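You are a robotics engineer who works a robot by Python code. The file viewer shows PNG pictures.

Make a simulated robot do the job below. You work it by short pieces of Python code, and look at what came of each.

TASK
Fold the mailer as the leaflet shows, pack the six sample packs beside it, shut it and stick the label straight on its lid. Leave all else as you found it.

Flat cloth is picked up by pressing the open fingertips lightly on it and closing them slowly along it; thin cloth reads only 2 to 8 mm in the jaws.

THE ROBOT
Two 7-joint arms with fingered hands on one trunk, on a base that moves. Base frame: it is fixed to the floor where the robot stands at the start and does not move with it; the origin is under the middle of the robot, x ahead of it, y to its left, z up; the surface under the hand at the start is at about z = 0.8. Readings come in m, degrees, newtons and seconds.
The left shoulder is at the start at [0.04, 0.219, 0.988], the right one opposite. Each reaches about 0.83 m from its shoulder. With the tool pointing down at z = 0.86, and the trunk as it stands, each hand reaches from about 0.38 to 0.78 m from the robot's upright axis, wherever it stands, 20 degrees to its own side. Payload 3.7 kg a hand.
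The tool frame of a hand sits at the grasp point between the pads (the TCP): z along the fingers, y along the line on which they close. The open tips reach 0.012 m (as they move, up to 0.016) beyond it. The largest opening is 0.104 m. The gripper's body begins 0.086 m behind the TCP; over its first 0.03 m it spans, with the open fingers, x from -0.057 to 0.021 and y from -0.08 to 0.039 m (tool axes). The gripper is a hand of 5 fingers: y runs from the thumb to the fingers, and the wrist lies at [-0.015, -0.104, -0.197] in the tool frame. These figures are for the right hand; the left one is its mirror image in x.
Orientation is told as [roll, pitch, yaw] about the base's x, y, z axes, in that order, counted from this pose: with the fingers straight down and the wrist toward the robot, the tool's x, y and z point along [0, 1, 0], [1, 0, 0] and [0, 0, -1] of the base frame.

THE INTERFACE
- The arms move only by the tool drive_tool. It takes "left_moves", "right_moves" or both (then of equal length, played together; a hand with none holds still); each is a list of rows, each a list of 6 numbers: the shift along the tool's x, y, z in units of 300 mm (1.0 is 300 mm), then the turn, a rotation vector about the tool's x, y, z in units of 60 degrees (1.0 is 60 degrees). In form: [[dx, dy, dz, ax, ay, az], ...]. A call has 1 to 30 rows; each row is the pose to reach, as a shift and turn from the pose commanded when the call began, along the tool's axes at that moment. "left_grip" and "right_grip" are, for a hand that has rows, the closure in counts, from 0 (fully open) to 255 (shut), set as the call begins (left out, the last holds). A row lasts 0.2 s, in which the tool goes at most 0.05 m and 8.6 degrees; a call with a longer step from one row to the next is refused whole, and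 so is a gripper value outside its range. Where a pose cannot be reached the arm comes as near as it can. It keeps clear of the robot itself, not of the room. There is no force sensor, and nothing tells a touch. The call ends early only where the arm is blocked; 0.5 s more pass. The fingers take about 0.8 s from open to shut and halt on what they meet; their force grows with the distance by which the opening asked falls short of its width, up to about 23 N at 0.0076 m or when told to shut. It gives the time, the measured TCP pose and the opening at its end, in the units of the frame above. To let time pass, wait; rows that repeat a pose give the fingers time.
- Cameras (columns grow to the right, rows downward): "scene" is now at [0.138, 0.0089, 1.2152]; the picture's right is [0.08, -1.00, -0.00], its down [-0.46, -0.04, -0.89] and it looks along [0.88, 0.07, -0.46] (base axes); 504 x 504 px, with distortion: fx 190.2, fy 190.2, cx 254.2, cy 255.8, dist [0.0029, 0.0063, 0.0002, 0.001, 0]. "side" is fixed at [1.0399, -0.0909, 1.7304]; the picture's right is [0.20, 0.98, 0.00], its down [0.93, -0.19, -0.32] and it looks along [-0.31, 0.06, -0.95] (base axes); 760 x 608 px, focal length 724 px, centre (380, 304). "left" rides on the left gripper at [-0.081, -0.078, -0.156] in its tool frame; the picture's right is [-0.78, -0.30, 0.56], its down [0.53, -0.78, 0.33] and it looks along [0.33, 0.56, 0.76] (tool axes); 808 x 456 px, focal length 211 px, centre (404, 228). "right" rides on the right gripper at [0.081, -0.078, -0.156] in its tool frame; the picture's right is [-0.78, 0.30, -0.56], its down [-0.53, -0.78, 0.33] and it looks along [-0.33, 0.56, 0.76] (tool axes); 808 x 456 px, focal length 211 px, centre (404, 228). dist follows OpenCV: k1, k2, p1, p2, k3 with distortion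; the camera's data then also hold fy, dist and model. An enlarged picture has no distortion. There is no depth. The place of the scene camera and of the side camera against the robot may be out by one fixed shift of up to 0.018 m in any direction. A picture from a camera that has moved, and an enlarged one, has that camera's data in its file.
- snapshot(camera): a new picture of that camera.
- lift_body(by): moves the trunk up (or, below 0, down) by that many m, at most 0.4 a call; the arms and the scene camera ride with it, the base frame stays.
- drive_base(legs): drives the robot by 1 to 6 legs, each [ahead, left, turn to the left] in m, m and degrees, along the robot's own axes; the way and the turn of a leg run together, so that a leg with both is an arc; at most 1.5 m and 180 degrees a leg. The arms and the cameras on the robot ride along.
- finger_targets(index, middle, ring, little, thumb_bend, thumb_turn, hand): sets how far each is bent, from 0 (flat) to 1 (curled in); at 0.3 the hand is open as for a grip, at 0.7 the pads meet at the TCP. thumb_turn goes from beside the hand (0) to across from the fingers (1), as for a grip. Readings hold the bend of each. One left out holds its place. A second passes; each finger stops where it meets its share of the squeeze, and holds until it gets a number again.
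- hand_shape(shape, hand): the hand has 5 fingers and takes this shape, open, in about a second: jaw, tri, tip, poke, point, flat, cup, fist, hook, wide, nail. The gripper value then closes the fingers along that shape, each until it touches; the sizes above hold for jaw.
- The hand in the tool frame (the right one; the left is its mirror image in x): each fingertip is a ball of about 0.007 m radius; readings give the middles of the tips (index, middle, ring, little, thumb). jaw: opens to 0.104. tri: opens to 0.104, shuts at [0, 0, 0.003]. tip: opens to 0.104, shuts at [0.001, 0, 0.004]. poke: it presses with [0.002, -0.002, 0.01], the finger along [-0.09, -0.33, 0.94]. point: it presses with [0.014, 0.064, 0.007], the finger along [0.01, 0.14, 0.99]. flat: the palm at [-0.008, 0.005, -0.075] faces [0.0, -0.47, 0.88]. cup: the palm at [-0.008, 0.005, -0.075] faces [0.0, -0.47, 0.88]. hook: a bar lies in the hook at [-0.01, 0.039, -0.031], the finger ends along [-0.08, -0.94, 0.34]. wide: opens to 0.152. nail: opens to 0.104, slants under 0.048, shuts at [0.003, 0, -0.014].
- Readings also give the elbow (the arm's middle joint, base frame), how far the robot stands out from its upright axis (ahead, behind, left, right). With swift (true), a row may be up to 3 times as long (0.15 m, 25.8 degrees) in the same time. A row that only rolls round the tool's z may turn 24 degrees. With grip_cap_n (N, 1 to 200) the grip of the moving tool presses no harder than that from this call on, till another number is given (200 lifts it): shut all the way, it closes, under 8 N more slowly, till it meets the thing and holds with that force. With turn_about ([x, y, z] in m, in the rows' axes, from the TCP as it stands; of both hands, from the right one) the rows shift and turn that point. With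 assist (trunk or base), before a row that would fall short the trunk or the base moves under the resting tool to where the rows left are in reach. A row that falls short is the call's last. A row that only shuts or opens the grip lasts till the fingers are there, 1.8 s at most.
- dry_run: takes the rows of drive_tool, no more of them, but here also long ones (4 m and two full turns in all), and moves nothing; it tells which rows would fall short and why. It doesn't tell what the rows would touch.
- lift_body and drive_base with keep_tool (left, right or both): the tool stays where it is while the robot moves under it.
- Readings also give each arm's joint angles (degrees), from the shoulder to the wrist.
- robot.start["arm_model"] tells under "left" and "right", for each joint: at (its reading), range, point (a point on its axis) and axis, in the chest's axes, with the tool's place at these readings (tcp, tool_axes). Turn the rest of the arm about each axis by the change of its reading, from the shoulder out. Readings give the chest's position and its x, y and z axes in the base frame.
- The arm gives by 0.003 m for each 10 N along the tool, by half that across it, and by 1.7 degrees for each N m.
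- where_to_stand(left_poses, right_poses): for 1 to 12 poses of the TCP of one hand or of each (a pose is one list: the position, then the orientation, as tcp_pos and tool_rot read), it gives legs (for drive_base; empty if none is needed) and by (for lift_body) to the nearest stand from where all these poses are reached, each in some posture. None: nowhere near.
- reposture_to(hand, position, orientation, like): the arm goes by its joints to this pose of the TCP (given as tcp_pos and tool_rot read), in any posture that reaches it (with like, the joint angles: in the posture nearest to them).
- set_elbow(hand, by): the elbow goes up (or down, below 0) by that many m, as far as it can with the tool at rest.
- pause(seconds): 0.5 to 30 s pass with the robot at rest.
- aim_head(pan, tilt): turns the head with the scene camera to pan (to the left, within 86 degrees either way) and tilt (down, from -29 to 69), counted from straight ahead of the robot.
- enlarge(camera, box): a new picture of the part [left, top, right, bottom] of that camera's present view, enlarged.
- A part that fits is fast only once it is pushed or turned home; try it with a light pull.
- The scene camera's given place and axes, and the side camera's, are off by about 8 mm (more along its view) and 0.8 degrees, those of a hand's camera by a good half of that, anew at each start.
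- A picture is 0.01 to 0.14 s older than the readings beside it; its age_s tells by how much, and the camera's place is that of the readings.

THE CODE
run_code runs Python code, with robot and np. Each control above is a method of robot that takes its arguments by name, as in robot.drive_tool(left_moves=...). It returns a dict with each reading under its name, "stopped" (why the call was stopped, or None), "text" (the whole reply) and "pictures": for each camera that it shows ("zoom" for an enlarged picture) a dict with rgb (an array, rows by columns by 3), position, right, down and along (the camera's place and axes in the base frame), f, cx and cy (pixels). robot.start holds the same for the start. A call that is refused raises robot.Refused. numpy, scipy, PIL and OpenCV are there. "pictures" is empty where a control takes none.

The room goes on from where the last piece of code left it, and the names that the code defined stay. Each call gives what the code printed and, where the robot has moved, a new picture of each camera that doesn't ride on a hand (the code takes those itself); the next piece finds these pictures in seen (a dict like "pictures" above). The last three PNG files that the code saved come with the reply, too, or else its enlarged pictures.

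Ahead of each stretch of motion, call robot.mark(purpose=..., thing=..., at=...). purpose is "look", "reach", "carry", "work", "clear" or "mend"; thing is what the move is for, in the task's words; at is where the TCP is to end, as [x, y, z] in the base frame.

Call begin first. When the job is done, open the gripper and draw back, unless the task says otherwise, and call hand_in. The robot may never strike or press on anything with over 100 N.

Request:
begin()

```text
The code runs in /workdir/runs/start0.
time_s: 0.0
left_tcp_pos: [0.4583, 0.214, 0.9775]
left_tool_rot: [-0.1, 0.1, 0.0]
left_width: 0.1035
left_shape: jaw
left_bend: [0.3, 0.3, 0.3, 0.3, 0.3, 0.97]
left_fingertips: [[-0.0067, 0.0585, 0.0027], [0.0106, 0.0582, 0.0041], [0.0288, 0.0601, 0.0], [0.0428, 0.0571, -0.0192], [0.0002, -0.0587, 0.0023]]
left_joint angles: [82.9, 43.7, -40.2, 114.5, 66.6, -115.2, 51.8]
left_elbow: [0.28, 0.4308, 0.9761]
right_tcp_pos: [0.4343, -0.2308, 1.0213]
right_tool_rot: [0.0, 0.1, 0.0]
right_width: 0.1034
right_shape: jaw
right_bend: [0.3, 0.3, 0.3, 0.3, 0.3, 0.97]
right_fingertips: [[0.006, 0.058, 0.0028], [-0.0104, 0.0581, 0.0044], [-0.0278, 0.0585, -0.0002], [-0.0434, 0.0572, -0.0188], [0.0002, -0.0584, 0.0014]]
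right_joint angles: [94.1, 48.6, -44.9, 113.0, -103.5, 115.0, -127.1]
right_elbow: [0.2587, -0.4473, 1.0159]
trunk travel left (down, up): [-0.225, 0.246]
robot x, y, heading: [-0.0013, 0.0, 0.1]
stands out: [0.534, 0.428, 0.507, 0.526]
chest position: [0.0014, 0.0006, 0.9871]
chest axes: [[1.0, 0.0, -0.0013], [0.0, 1.0, 0.0001], [0.0013, -0.0001, 1.0]]
head pan, tilt: [4.4, 27.4]
at 0 s; pictures: scene, side
```

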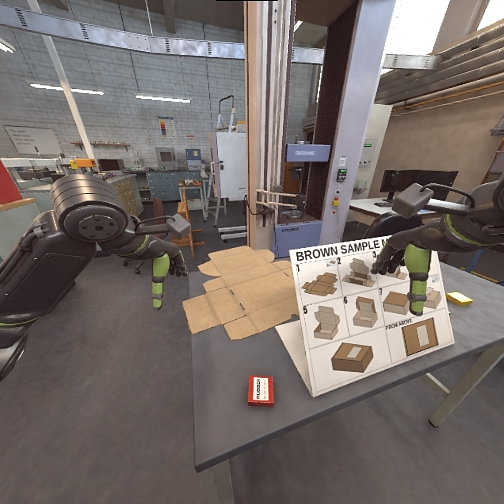

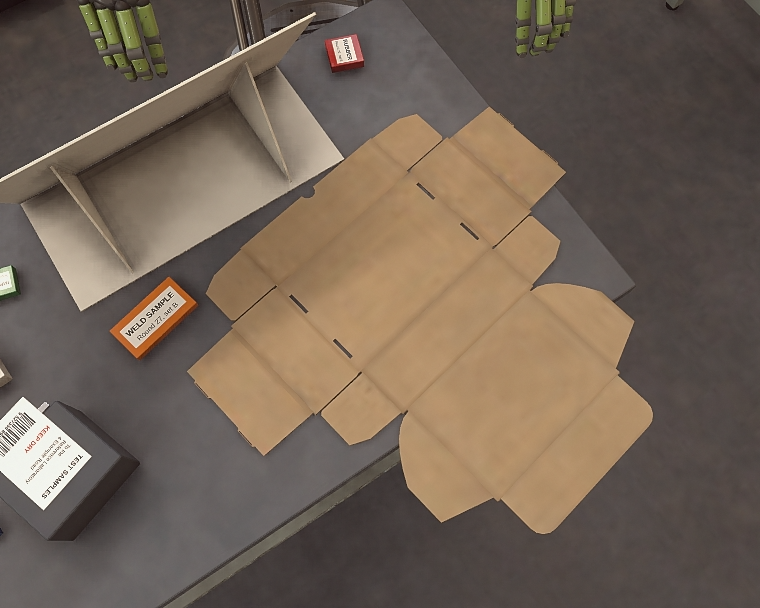

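```python
from PIL import Image
import json
print(robot.start.keys())
for k,v in robot.start['pictures'].items():
    print(k,{a:(b if a!='rgb' else b.shape) for a,b in v.items()})
print(robot.start['arm_model'])
r=robot.enlarge(camera='scene',box=[280,230,460,410])
print(r['text'])
z=r['pictures']['zoom']
print({a:(b if a!='rgb' else b.shape) for a,b in z.items()})
Image.fromarray(z['rgb']).save('leaf.png')
r=robot.snapshot(camera='right'); Image.fromarray(r['pictures']['right']['rgb']).save('r.png')
r=robot.snapshot(camera='left'); Image.fromarray(r['pictures']['left']['rgb']).save('l.png')
```

```text
dict_keys(['stopped', 'text', 'time_s', 'left_tcp_pos', 'left_tool_rot', 'left_width', 'left_shape', 'left_bend', 'left_fingertips', 'left_joint angles', 'left_elbow', 'right_tcp_pos', 'right_tool_rot', 'right_width', 'right_shape', 'right_bend', 'right_fingertips', 'right_joint angles', 'right_elbow', 'trunk travel left (down, up)', 'robot x, y, heading', 'stands out', 'chest position', 'chest axes', 'head pan, tilt', 'pictures', 'arm_model'])
scene {'position': array([0.138 , 0.0089, 1.2152]), 'right': array([ 7.75e-02, -9.97e-01, -2.00e-04]), 'down': array([-0.4593, -0.0355, -0.8876]), 'along': array([ 0.8849,  0.0689, -0.4606]), 'f': 190.2, 'cx': 254.2, 'cy': 255.8, 'fy': 190.2, 'dist': array([0.0029, 0.0063, 0.0002, 0.001 , 0.    ]), 'model': 'radial', 'age_s': 0.039, 'rgb': (504, 504, 3)}
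right {'position': array([ 0.356 , -0.1488,  1.1766]), 'right': array([ 0.2965, -0.7771,  0.5552]), 'down': array([-0.778 , -0.5337, -0.3315]), 'along': array([ 0.5539, -0.3337, -0.7628]), 'f': 211.3, 'cx': 404.0, 'cy': 228.0, 'age_s': 0.03, 'rgb': (456, 808, 3)}
left {'position': array([0.3795, 0.1326, 1.133 ]), 'right': array([-0.2971, -0.7749, -0.558 ]), 'down': array([-0.777 ,  0.5358, -0.3305]), 'along': array([ 0.555 ,  0.3353, -0.7613]), 'f': 211.3, 'cx': 404.0, 'cy': 228.0, 'age_s': 0.042, 'rgb': (456, 808, 3)}
side {'position': array([ 1.0399, -0.0909,  1.7304]), 'right': array([0.2036, 0.979 , 0.    ]), 'down': array([ 0.928 , -0.193 , -0.3188]), 'along': array([-0.3121,  0.0649, -0.9478]), 'f': 724.1, 'cx': 380.0, 'cy': 304.0, 'age_s': 0.108, 'rgb': (608, 760, 3)}
{'left': {'at': [82.88, 43.66, -40.18, 114.52, 66.59, -115.2, 51.82], 'range': [[-66.0, 170.0], [-23.0, 147.0], [-147.0, 147.0], [2.0, 144.0], [-164.0, 164.0], [-115.0, 115.0], [-172.0, 172.0]], 'point': [[0.0387, 0.1507, 0.0006], [0.0387, 0.2192, 0.0006], [0.107, 0.2849, -0.0078], [0.2772, 0.4289, -0.0135], [0.3124, 0.3709, 0.0542], [0.3501, 0.2293, 0.189], [0.3833, 0.2293, 0.1451]], 'axis': [[0.0, -1.0, 0.0001], [0.1226, 0.0001, 0.9925], [-0.718, -0.6904, 0.0887], [0.4444, -0.5528, -0.705], [-0.1894, 0.7112, -0.677], [-0.6269, -0.6183, -0.474], [-0.6031, 0.0, 0.7977]], 'slides': [False, False, False, False, False, False, False], 'tcp': [0.4549, 0.2143, -0.0081], 'tool_axes': [[-0.0001, 1.0, -0.0001], [1.0, 0.0001, 0.0016], [0.0016, -0.0001, -1.0]]}, 'right': {'at': [94.1, 48.62, -44.93, 112.98, -103.46, 114.97, -127.12], 'range': [[-66.0, 170.0], [-23.0, 147.0], [-147.0, 147.0], [2.0, 144.0], [-164.0, 164.0], [-115.0, 115.0], [-172.0, 172.0]], 'point': [[0.0387, -0.1505, 0.0007], [0.0387, -0.219, 0.0007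], [0.1014, -0.2904, 0.0053], [0.2574, -0.4477, 0.0309], [0.2902, -0.3901, 0.1], [0.3264, -0.2462, 0.2328], [0.3596, -0.2462, 0.1889]], 'axis': [[0.0, -1.0, 0.0001], [0.0729, -0.0001, -0.9973], [0.6593, -0.7503, 0.0483], [-0.5812, -0.4679, 0.6658], [0.1817, 0.7229, 0.6667], [-0.6361, 0.6034, -0.4809], [0.6031, 0.0, -0.7977]], 'slides': [False, False, False, False, False, False, False], 'tcp': [0.4312, -0.2312, 0.0357], 'tool_axes': [[0.0, 1.0, 0.0], [1.0, 0.0, 0.0016], [0.0016, 0.0, -1.0]]}}
2.81 times; it has an f, cx and cy of its own
{'position': array([0.138 , 0.0089, 1.2152]), 'right': array([ 7.75e-02, -9.97e-01, -2.00e-04]), 'down': array([-0.4593, -0.0355, -0.8876]), 'along': array([ 0.8849,  0.0689, -0.4606]), 'f': 535.0, 'cx': -69.3, 'cy': 72.5, 'age_s': 0.039, 'rgb': (504, 504, 3)}
at 0 s; pictures: leaf.png, r.png, l.png
```

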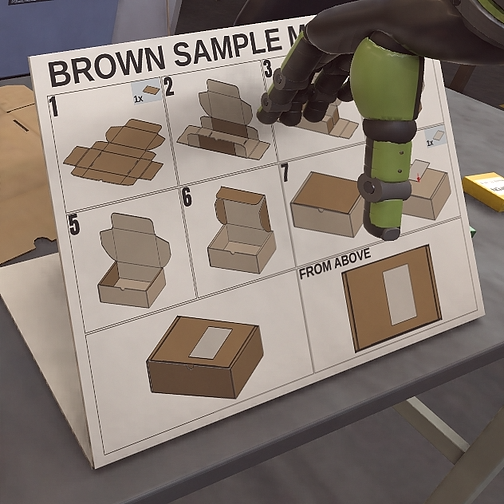

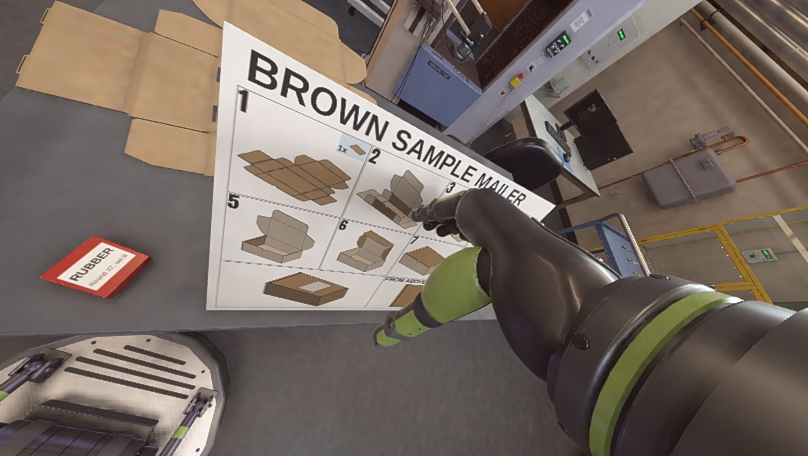

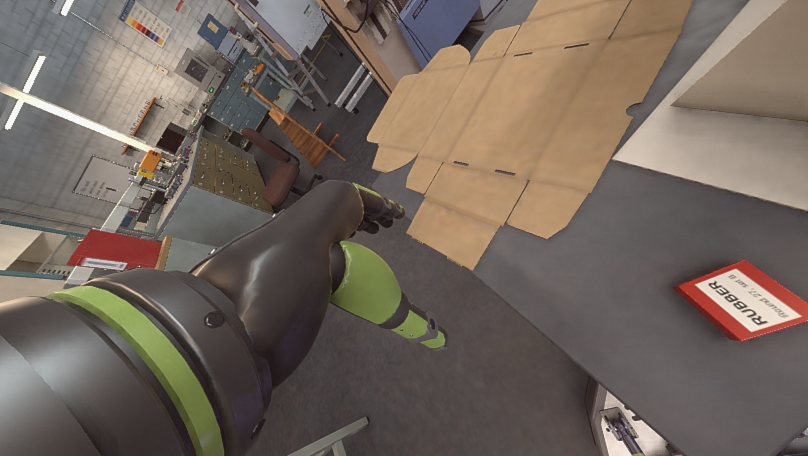

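```python
def zoom(cam,box,name=None):
    r=robot.enlarge(camera=cam,box=box); z=r['pictures']['zoom']
    if name: Image.fromarray(z['rgb']).save(name)
    return z
zoom('right',[230,100,460,230],'a.png')
zoom('right',[220,190,450,320],'b.png')
zoom('scene',[330,250,414,334],'c.png')
```

```text
at 0 s; pictures: a.png, b.png, c.png
```

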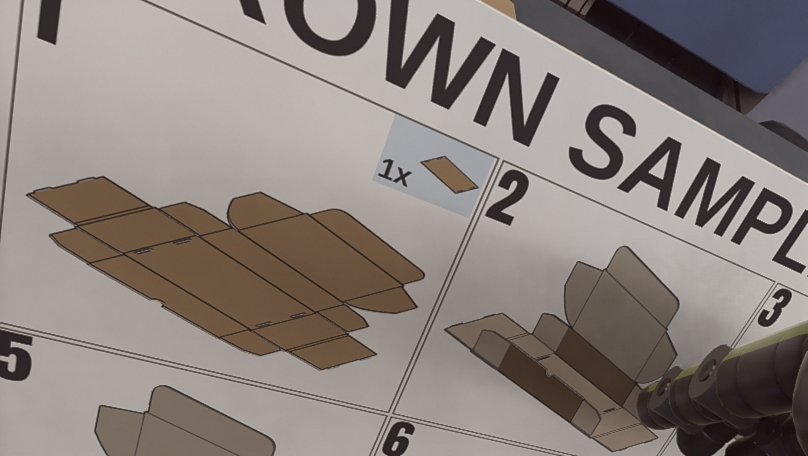

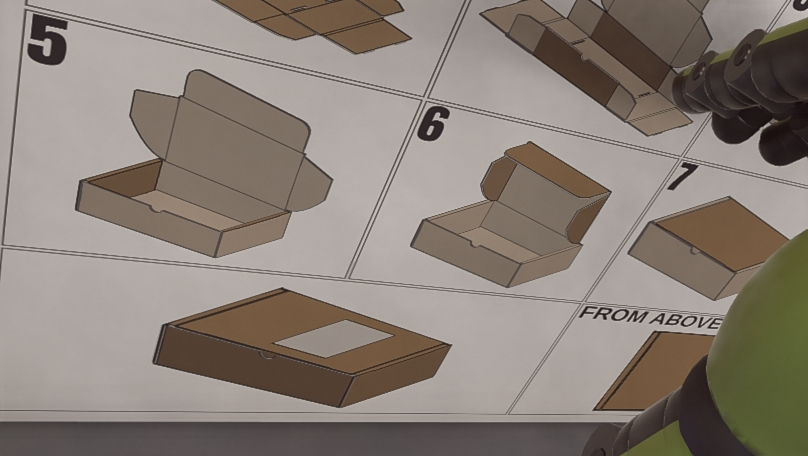

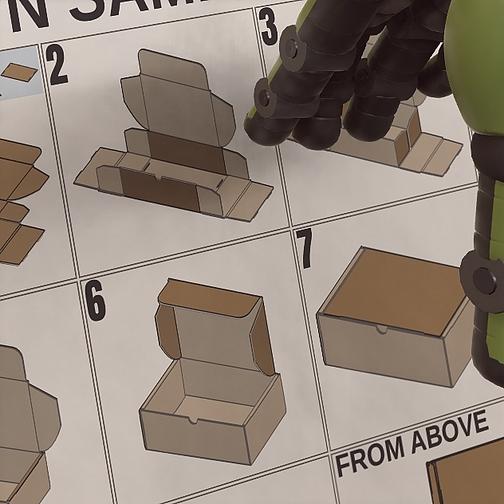

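```python
import cv2
def proj(c,P):
    P=np.atleast_2d(np.array(P,float))-c['position']
    x=P@c['right'];y=P@c['down'];z=P@c['along']
    x=x/z;y=y/z
    if 'dist' in c and c['dist'] is not None:
        k1,k2,p1,p2,k3=c['dist'];r2=x*x+y*y
        s=1+k1*r2+k2*r2**2+k3*r2**3
        x,y=x*s+2*p1*x*y+p2*(r2+2*x*x),y*s+p1*(r2+2*y*y)+2*p2*x*y
    return np.c_[c['cx']+c['f']*x,c['cy']+c.get('fy',c['f'])*y]
def ray(c,u,v):
    x=(u-c['cx'])/c['f'];y=(v-c['cy'])/c.get('fy',c['f'])
    if 'dist' in c and c['dist'] is not None:
        p=cv2.undistortPoints(np.array([[[x,y]]],float),np.eye(3),np.array(c['dist']))[0,0];x,y=p
    d=c['along']+x*c['right']+y*c['down']
    return d/np.linalg.norm(d)
def hit(c,u,v,z=0.8):
    d=ray(c,u,v);return c['position']+d*(z-c['position'][2])/d[2]
def tri(obs):
    A=np.zeros((3,3));b=np.zeros(3)
    for c,u,v in obs:
        d=ray(c,u,v);M=np.eye(3)-np.outer(d,d);A+=M;b+=M@c['position']
    p=np.linalg.solve(A,b)
    return p,[round(float(np.linalg.norm(np.cross(p-c['position'],ray(c,u,v)))),4) for c,u,v in obs]
S=robot.start['pictures']
np.set_printoptions(precision=4,suppress=True)
# red pack corners, blank corners
print(tri([(S['side'],343,159),(S['left'],613,159),(S['scene'],276,325)]))
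print(tri([(S['side'],491,106),(S['left'],474,270),(S['right'],15,85),(S['scene'],191,333)]))
print(tri([(S['side'],565,172),(S['left'],406,231),(S['scene'],182,303)]))
print(tri([(S['side'],416,114),(S['left'],548,238),(S['right'],124,152),(S['scene'],231,340)]))
zoom('side',[380,60,680,300],'a.png')
zoom('side',[160,230,460,470],'b.png')
zoom('side',[0,240,380,544],'c.png')
```

```text
(array([ 0.5137, -0.0282,  0.8126]), [0.0073, 0.0025, 0.0073])
(array([0.474 , 0.1938, 0.8129]), [0.0035, 0.0028, 0.0071, 0.0071])
(array([0.5962, 0.2736, 0.8066]), [0.0021, 0.0102, 0.0092])
(array([0.4647, 0.0868, 0.8119]), [0.0052, 0.0024, 0.0077, 0.009])
at 0 s; pictures: a.png, b.png, c.png
```

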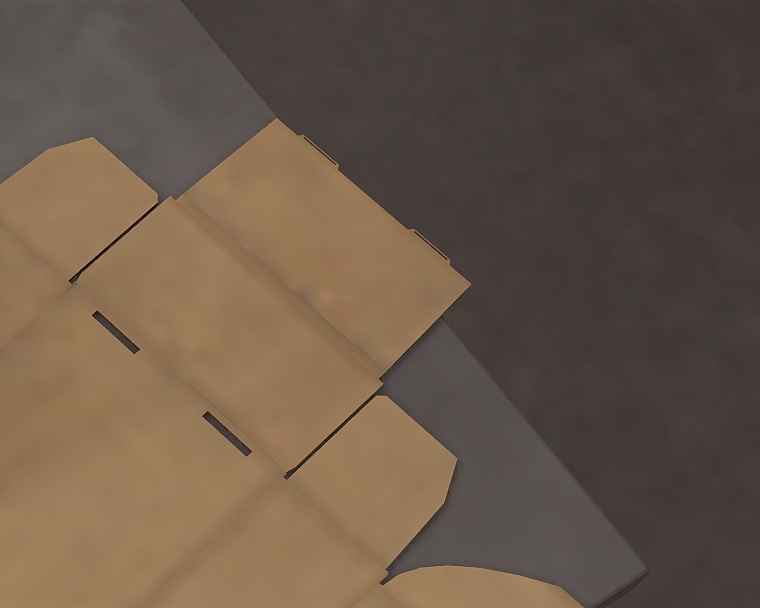

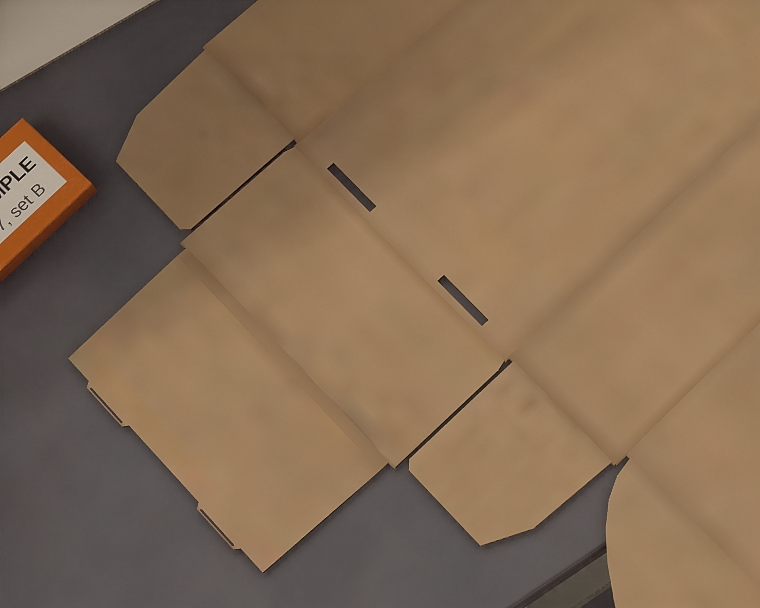

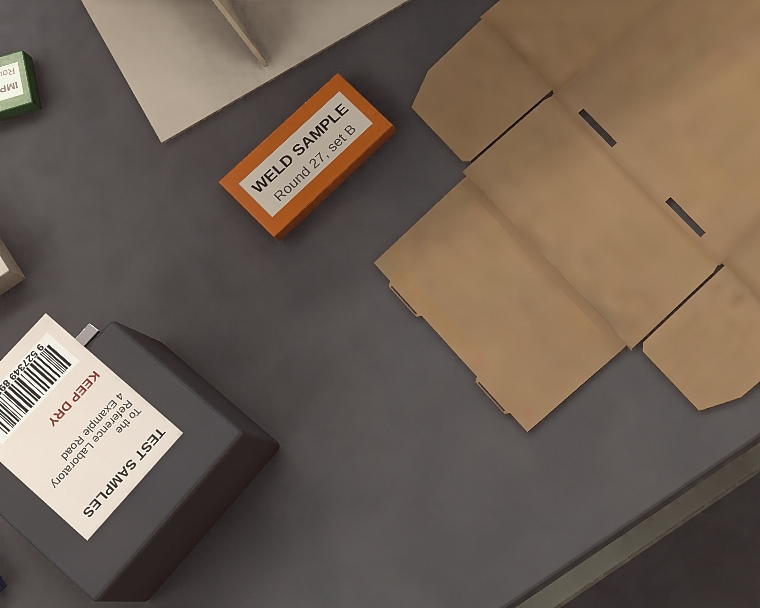

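```python
def plan(c,x0,x1,y0,y1,z=0.8,res=0.001,name=None,grid=0.1,T=None):
    # image up = +x, image left = +y
    xs=np.arange(x1,x0,-res);ys=np.arange(y1,y0,-res)
    X,Y=np.meshgrid(xs,ys,indexing='ij')
    P=np.c_[X.ravel(),Y.ravel(),np.full(X.size,z)]
    if T is not None: P=P@T[:3,:3].T+T[:3,3]
    uv=proj(c,P); bad=((P-c['position'])@c['along'])<0.01; uv[bad]=-100
    uv=uv.reshape(*X.shape,2).astype(np.float32)
    im=cv2.remap(np.ascontiguousarray(c['rgb']),uv[...,0]-0.5,uv[...,1]-0.5,cv2.INTER_CUBIC)
    if grid:
        ov=im.copy()
        for x in np.arange(np.ceil(x0/grid)*grid,x1,grid):
            r=int(round((x1-x)/res));cv2.line(ov,(0,r),(im.shape[1],r),(0,255,255),1);cv2.putText(im,'%.2f'%x,(2,r-2),0,0.4,(255,255,0),1);cv2.putText(ov,'%.2f'%x,(2,r-2),0,0.4,(255,255,0),1)
        for y in np.arange(np.ceil(y0/grid)*grid,y1,grid):
            r=int(round((y1-y)/res));cv2.line(ov,(r,0),(r,im.shape[0]),(0,255,255),1);cv2.putText(im,'%.2f'%y,(r+2,12),0,0.4,(255,255,0),1);cv2.putText(ov,'%.2f'%y,(r+2,12),0,0.4,(255,255,0),1)
        im=cv2.addWeighted(im,0.65,ov,0.35,0)
    if name: Image.fromarray(im).save(name)
    return im
plan(S['side'],0.2,1.2,-0.7,0.5,z=0.803,res=0.0012,name='a.png');
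plan(S['scene'],0.1,1.4,-1.2,0.5,z=0.803,res=0.0017,name='b.png');
zoom('scene',[380,220,504,344],'c.png')
```

```text
at 0 s; pictures: a.png, b.png, c.png
```

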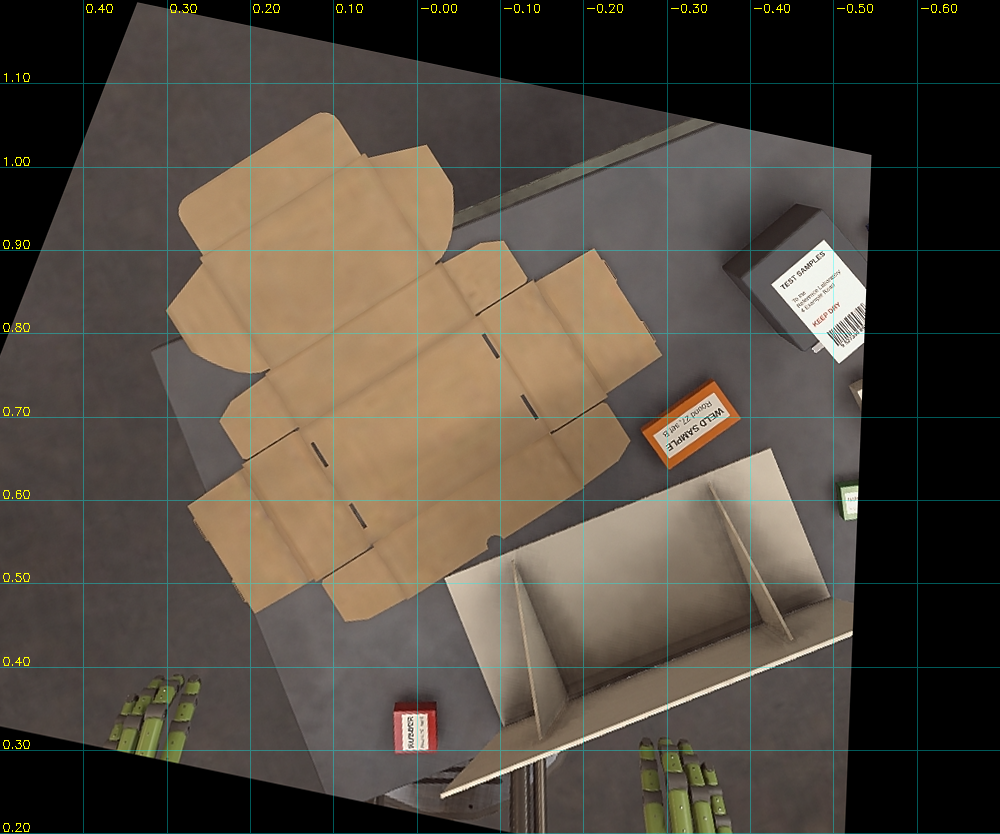

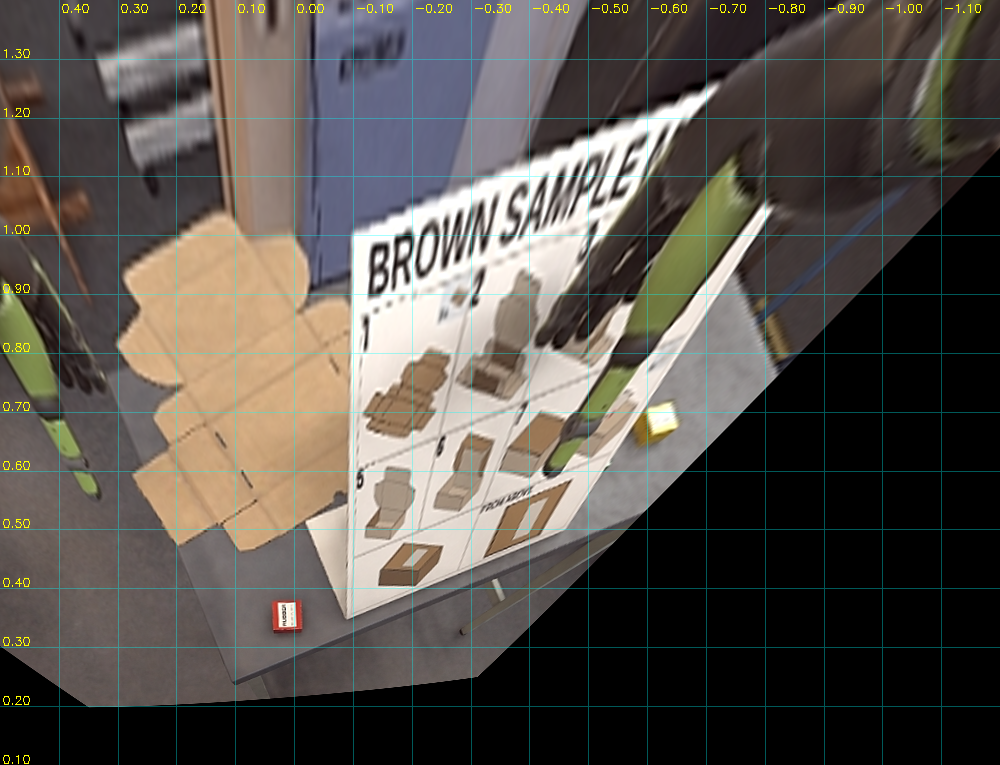

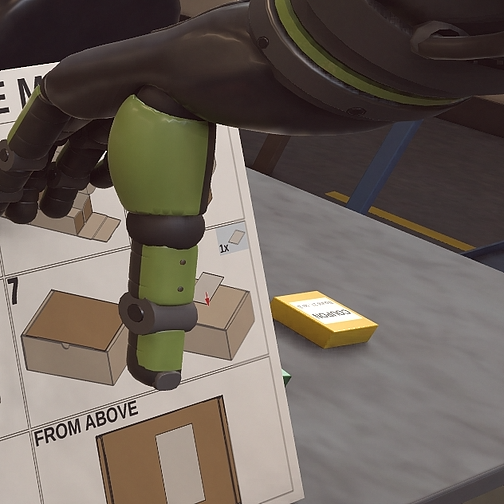

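```python
print(tri([(S['side'],313,13),(S['scene'],290,250),(S['right'],223,21)]))
print(tri([(S['scene'],313,398),(S['right'],206,310)]))
print(tri([(S['scene'],437,236),(S['right'],555,207)]))
print([hit(S['side'],*p,z=0.803) for p in [(635,287),(403,0),(160,607)]])
print([hit(S['scene'],*p,z=0.803) for p in [(196,466),(503,337),(190,273),(441,264),(503,289)]])
zoom('scene',[0,60,252,312],'a.png')
zoom('scene',[200,60,504,364],'b.png')
zoom('left',[380,40,680,280],'c.png')
```

```text
(array([ 0.475 , -0.0435,  1.0641]), [0.0078, 0.0124, 0.009])
(array([ 0.3511, -0.0942,  0.7895]), [0.0039, 0.0039])
(array([ 0.6401, -0.4294,  1.0476]), [0.0163, 0.0163])
[array([0.7813, 0.3176, 0.803 ]), array([0.2478, 0.1108, 0.803 ]), array([ 1.0522, -0.3596,  0.803 ])]
[array([0.2422, 0.1049, 0.803 ]), array([ 0.5321, -0.594 ,  0.803 ]), array([0.7609, 0.3156, 0.803 ]), array([ 0.9158, -0.736 ,  0.803 ]), array([ 0.7482, -0.8052,  0.803 ])]
at 0 s; pictures: a.png, b.png, c.png
```

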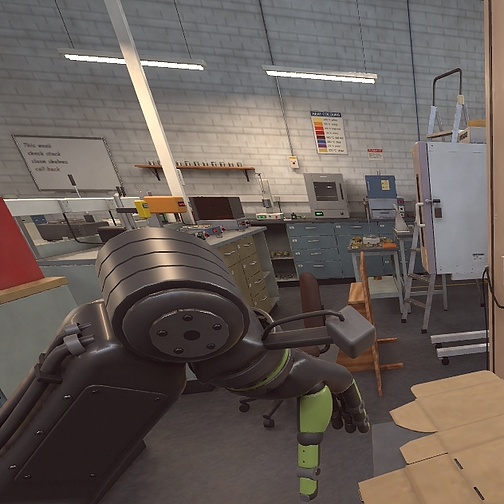

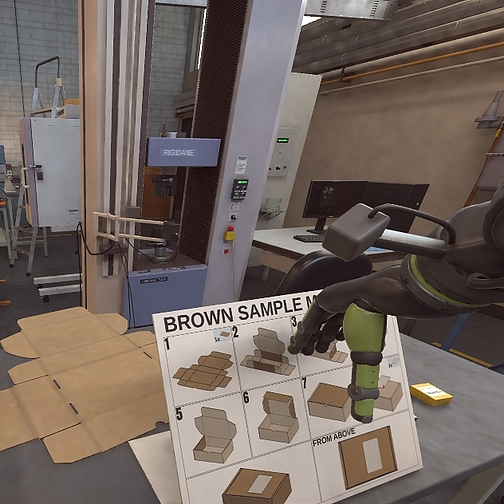

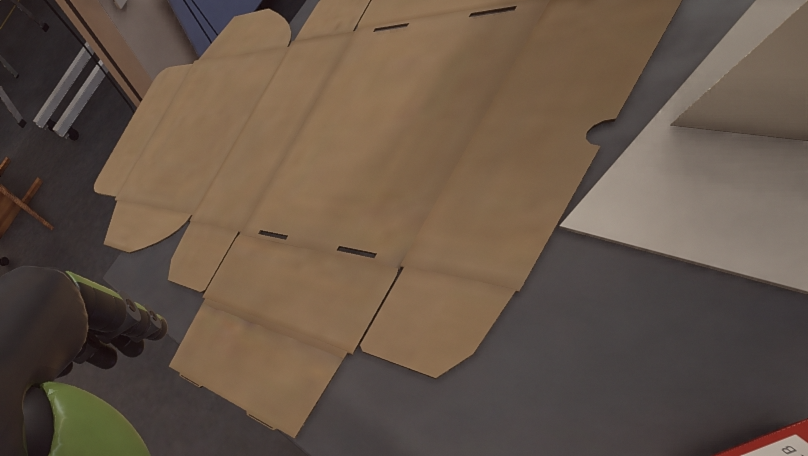

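```python
a=plan(S['left'],-0.5,3.0,-1.5,2.5,z=0.0,res=0.004,name='a.png',grid=0.5);
b=plan(S['right'],-0.5,3.0,-2.5,1.5,z=0.0,res=0.004,name='b.png',grid=0.5);
c=plan(S['scene'],-0.5,3.0,-1.5,2.5,z=0.0,res=0.004,name='c.png',grid=0.5);
```

```text
at 0 s; pictures: a.png, b.png, c.png
```

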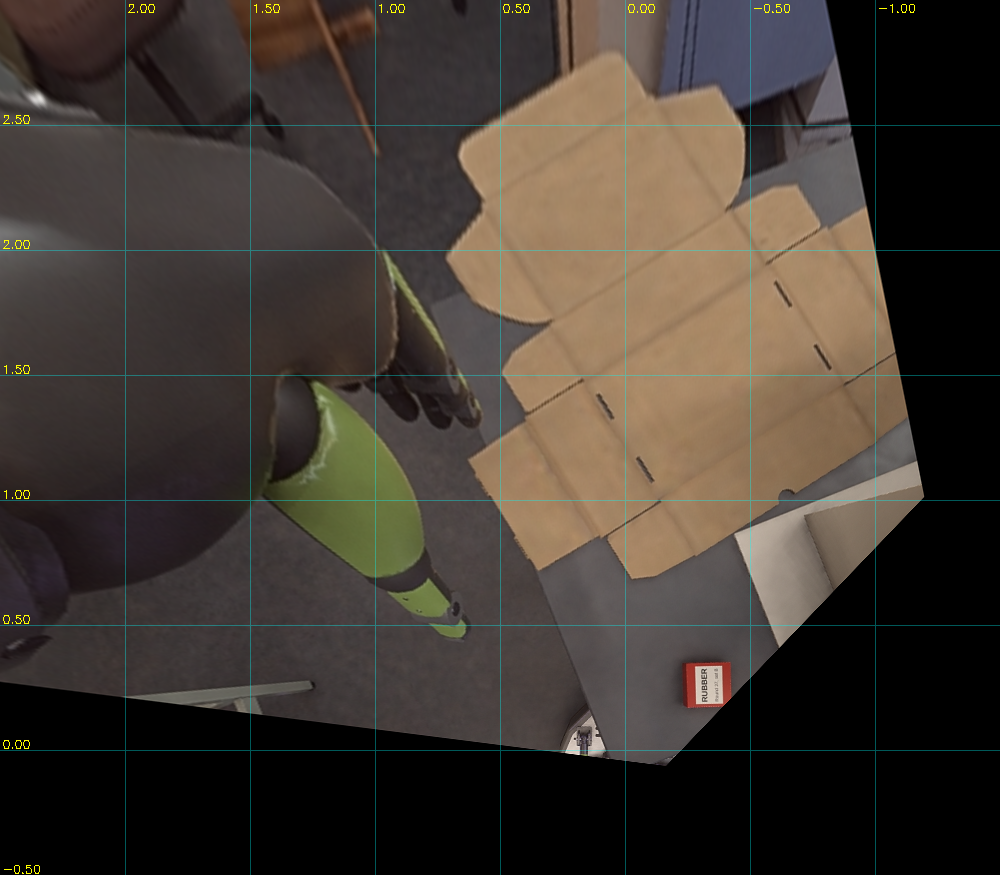

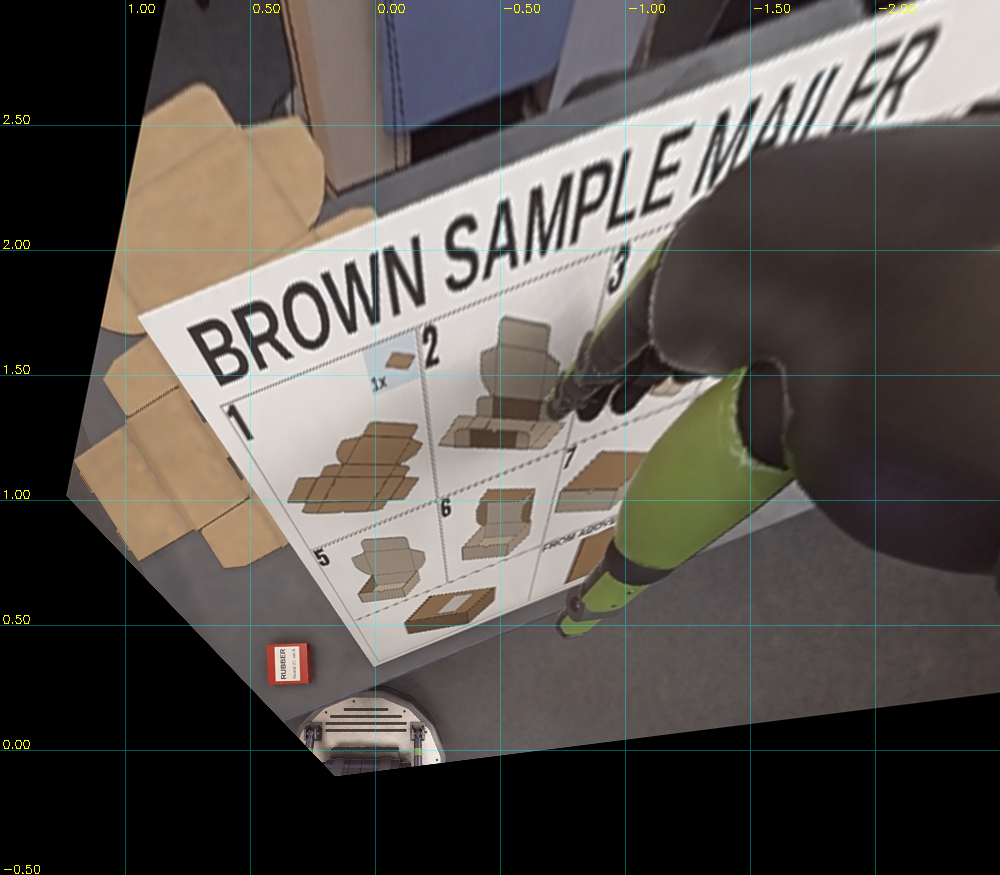

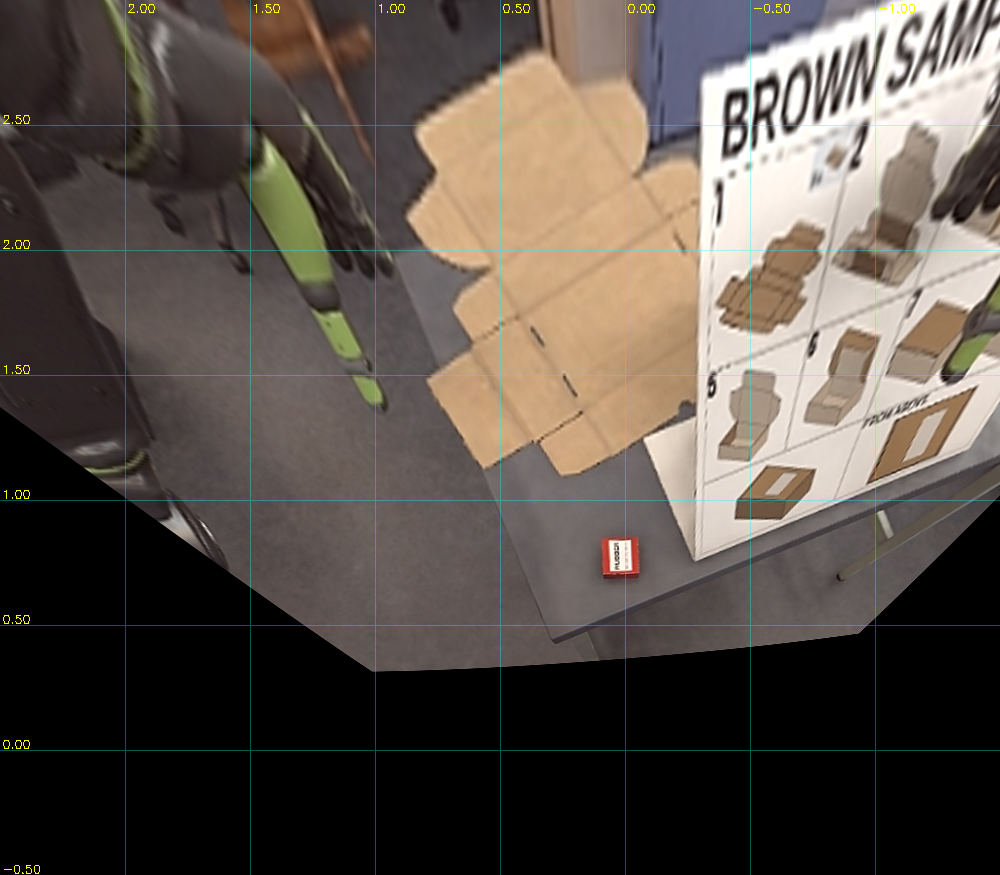

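```python
zoom('right',[350,230,500,360],'a.png')
zoom('left',[330,170,470,250],'b.png')
zoom('scene',[120,230,204,314],'c.png')
```

```text
at 0 s; pictures: a.png, b.png, c.png
```

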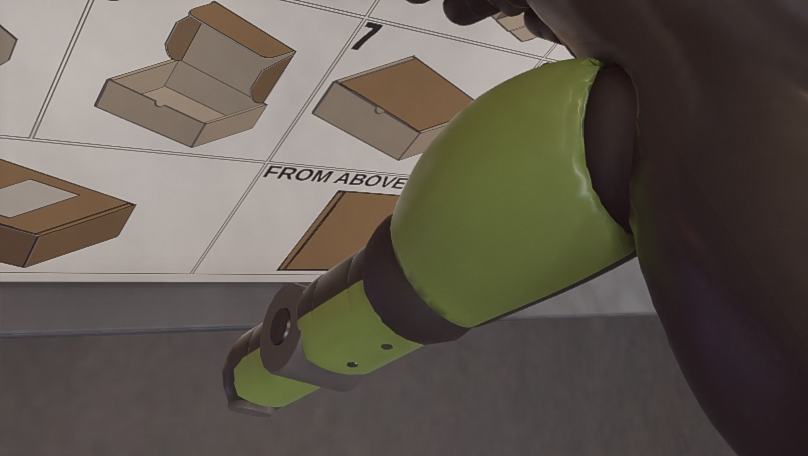

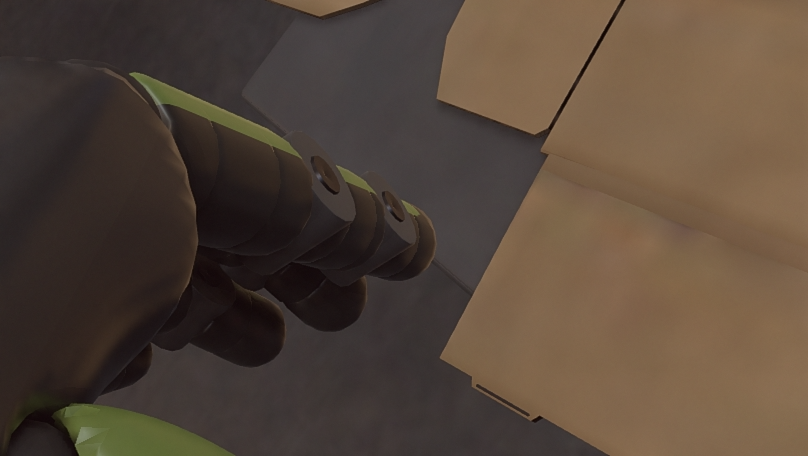

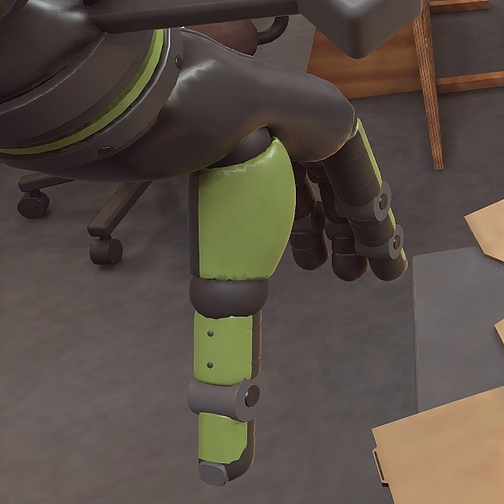

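```python
zoom('right',[0,0,250,190],'a.png')
zoom('left',[480,120,660,260],'b.png')
zoom('scene',[178,240,298,360],'c.png')
```

```text
at 0 s; pictures: a.png, b.png, c.png
```

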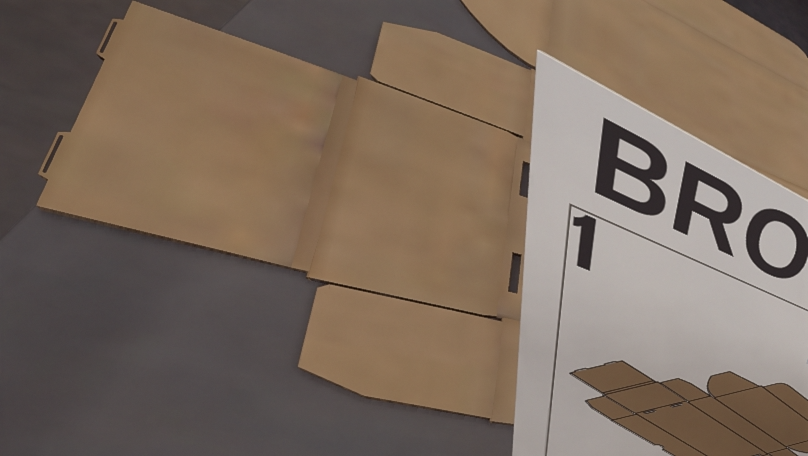

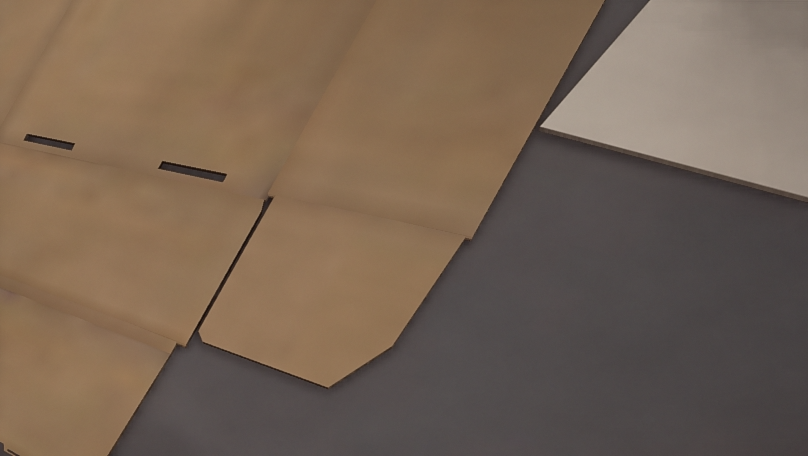

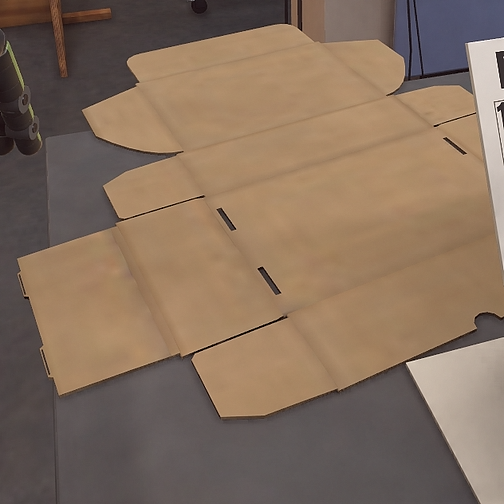

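```python
robot.mark(purpose='look',thing='leaflet',at=[0.434,-0.231,1.22])
r=robot.lift_body(by=0.2); print(r['text'])
r=robot.aim_head(pan=-22,tilt=45); print(r['text']); R=r
S1=dict(r['pictures'])
for k in ['left','right']:
    S1[k]=robot.snapshot(camera=k)['pictures'][k]
Image.fromarray(S1['right']['rgb']).save('r.png');Image.fromarray(S1['left']['rgb']).save('l.png')
```

```text
time_s: 3.1
left_tcp_pos: [0.4569, 0.2136, 1.1773]
left_tool_rot: [-0.1, 0.1, 0.0]
left_width: 0.1035
left_shape: jaw
left_bend: [0.3, 0.3, 0.3, 0.3, 0.3, 0.97]
left_fingertips: [[-0.0067, 0.0585, 0.0027], [0.0106, 0.0582, 0.0041], [0.0288, 0.0601, 0.0], [0.0428, 0.0571, -0.0192], [0.0002, -0.0587, 0.0023]]
left_joint angles: [83.1, 43.4, -39.9, 114.5, 66.7, -115.8, 51.9]
left_elbow: [0.277, 0.4305, 1.1734]
right_tcp_pos: [0.4346, -0.2321, 1.2206]
right_tool_rot: [0.0, 0.1, 0.0]
right_width: 0.1034
right_shape: jaw
right_bend: [0.3, 0.3, 0.3, 0.3, 0.3, 0.97]
right_fingertips: [[0.006, 0.058, 0.0028], [-0.0104, 0.0581, 0.0044], [-0.0278, 0.0585, -0.0002], [-0.0434, 0.0572, -0.0188], [0.0002, -0.0584, 0.0014]]
right_joint angles: [94.3, 48.4, -44.6, 112.9, -103.3, 115.5, -127.1]
right_elbow: [0.2567, -0.4453, 1.2161]
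trunk travel left (down, up): [-0.425, 0.046]
robot x, y, heading: [-0.0013, 0.0, 0.1]
stands out: [0.533, 0.328, 0.506, 0.526]
chest position: [0.0029, 0.0004, 1.1858]
chest axes: [[1.0, 0.0, -0.0022], [0.0, 1.0, 0.0001], [0.0022, -0.0001, 1.0]]
head pan, tilt: [4.4, 27.4]
time_s: 4.4
left_tcp_pos: [0.4572, 0.2136, 1.1774]
left_tool_rot: [-0.1, 0.1, 0.0]
left_width: 0.1035
left_shape: jaw
left_bend: [0.3, 0.3, 0.3, 0.3, 0.3, 0.97]
left_fingertips: [[-0.0067, 0.0585, 0.0027], [0.0106, 0.0582, 0.0041], [0.0288, 0.0601, 0.0], [0.0428, 0.0571, -0.0192], [0.0002, -0.0587, 0.0023]]
left_joint angles: [83.1, 43.4, -39.9, 114.4, 66.7, -115.7, 51.8]
left_elbow: [0.2798, 0.4264, 1.1713]
right_tcp_pos: [0.4349, -0.2321, 1.2209]
right_tool_rot: [0.0, 0.1, 0.0]
right_width: 0.1034
right_shape: jaw
right_bend: [0.3, 0.3, 0.3, 0.3, 0.3, 0.97]
right_fingertips: [[0.006, 0.058, 0.0028], [-0.0104, 0.0581, 0.0044], [-0.0278, 0.0585, -0.0002], [-0.0434, 0.0572, -0.0188], [0.0002, -0.0584, 0.0014]]
right_joint angles: [94.3, 48.3, -44.6, 112.8, -103.4, 115.5, -127.1]
right_elbow: [0.2567, -0.4453, 1.2161]
trunk travel left (down, up): [-0.425, 0.046]
robot x, y, heading: [-0.0013, 0.0, 0.1]
stands out: [0.534, 0.327, 0.506, 0.525]
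chest position: [0.0028, 0.0004, 1.1858]
chest axes: [[1.0, 0.0, -0.0022], [0.0, 1.0, 0.0001], [0.0022, -0.0001, 1.0]]
head pan, tilt: [-22.1, 44.9]
at 4 s; pictures: scene, side, r.png, l.png
```

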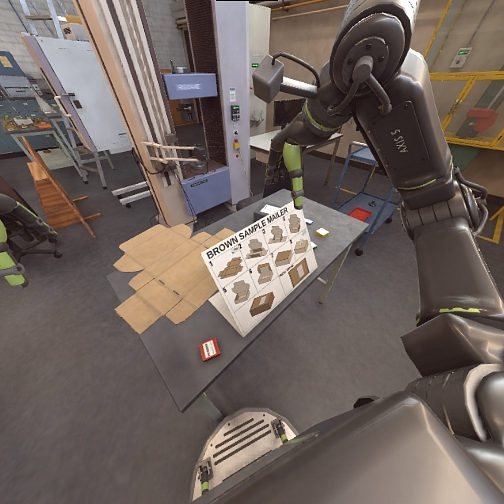

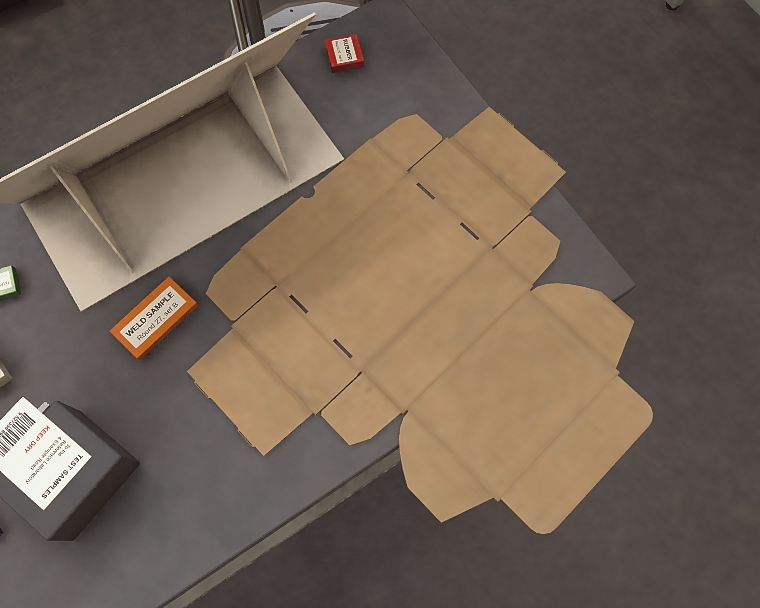

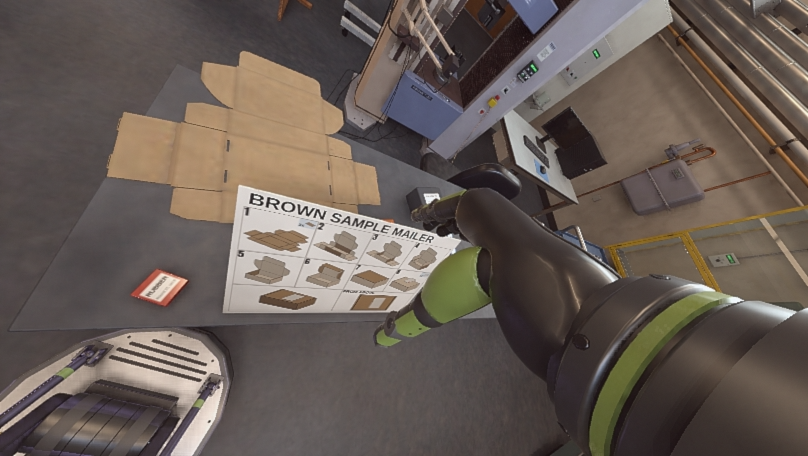

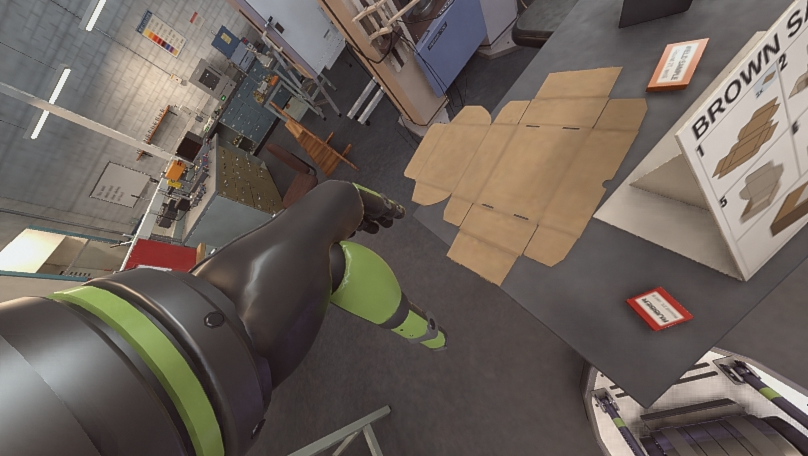

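```python
zoom('right',[335,222,470,298],'a.png')
zoom('right',[230,262,410,322],'b.png')
zoom('scene',[250,175,370,295],'c.png')
```

```text
at 4 s; pictures: a.png, b.png, c.png
```

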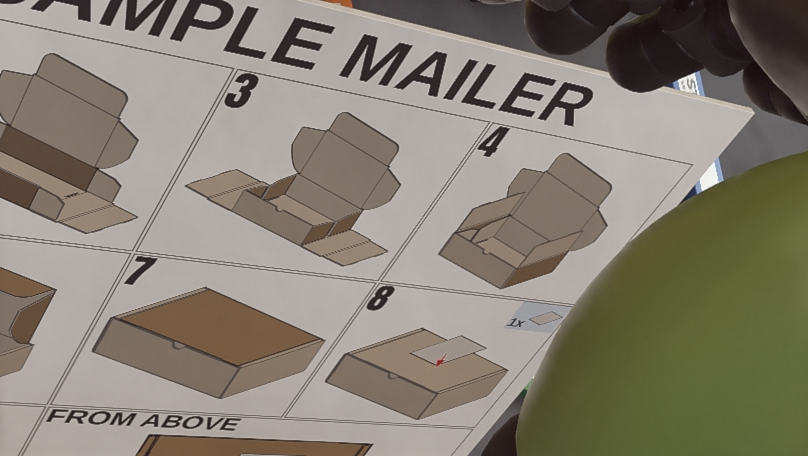

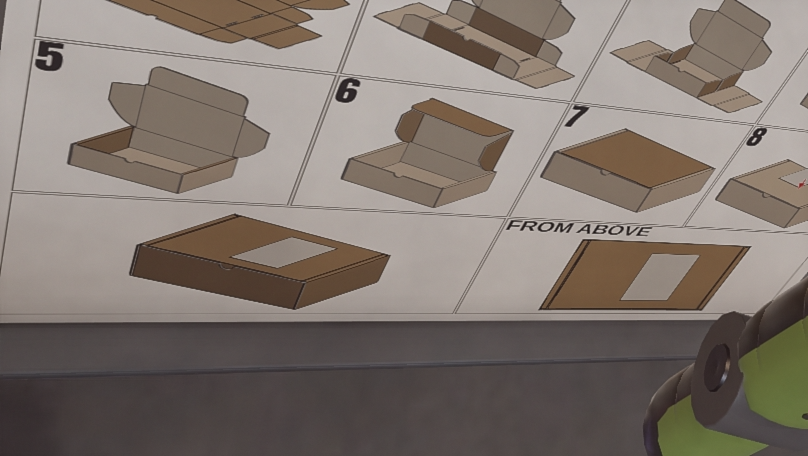

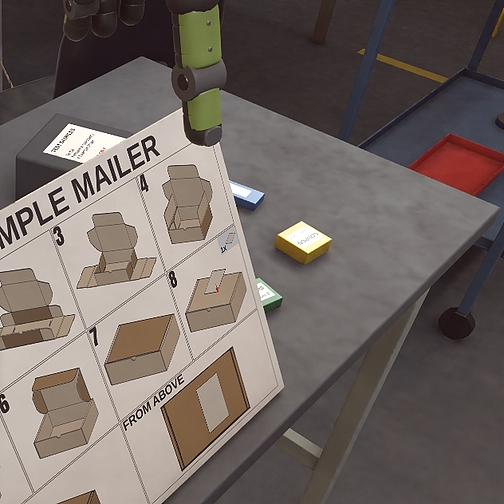

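```python
zL=zoom('right',[300,270,435,346],'a.png')
zL2=zoom('scene',[236,238,320,322],'b.png')
```

```text
at 4 s; pictures: a.png, b.png
```

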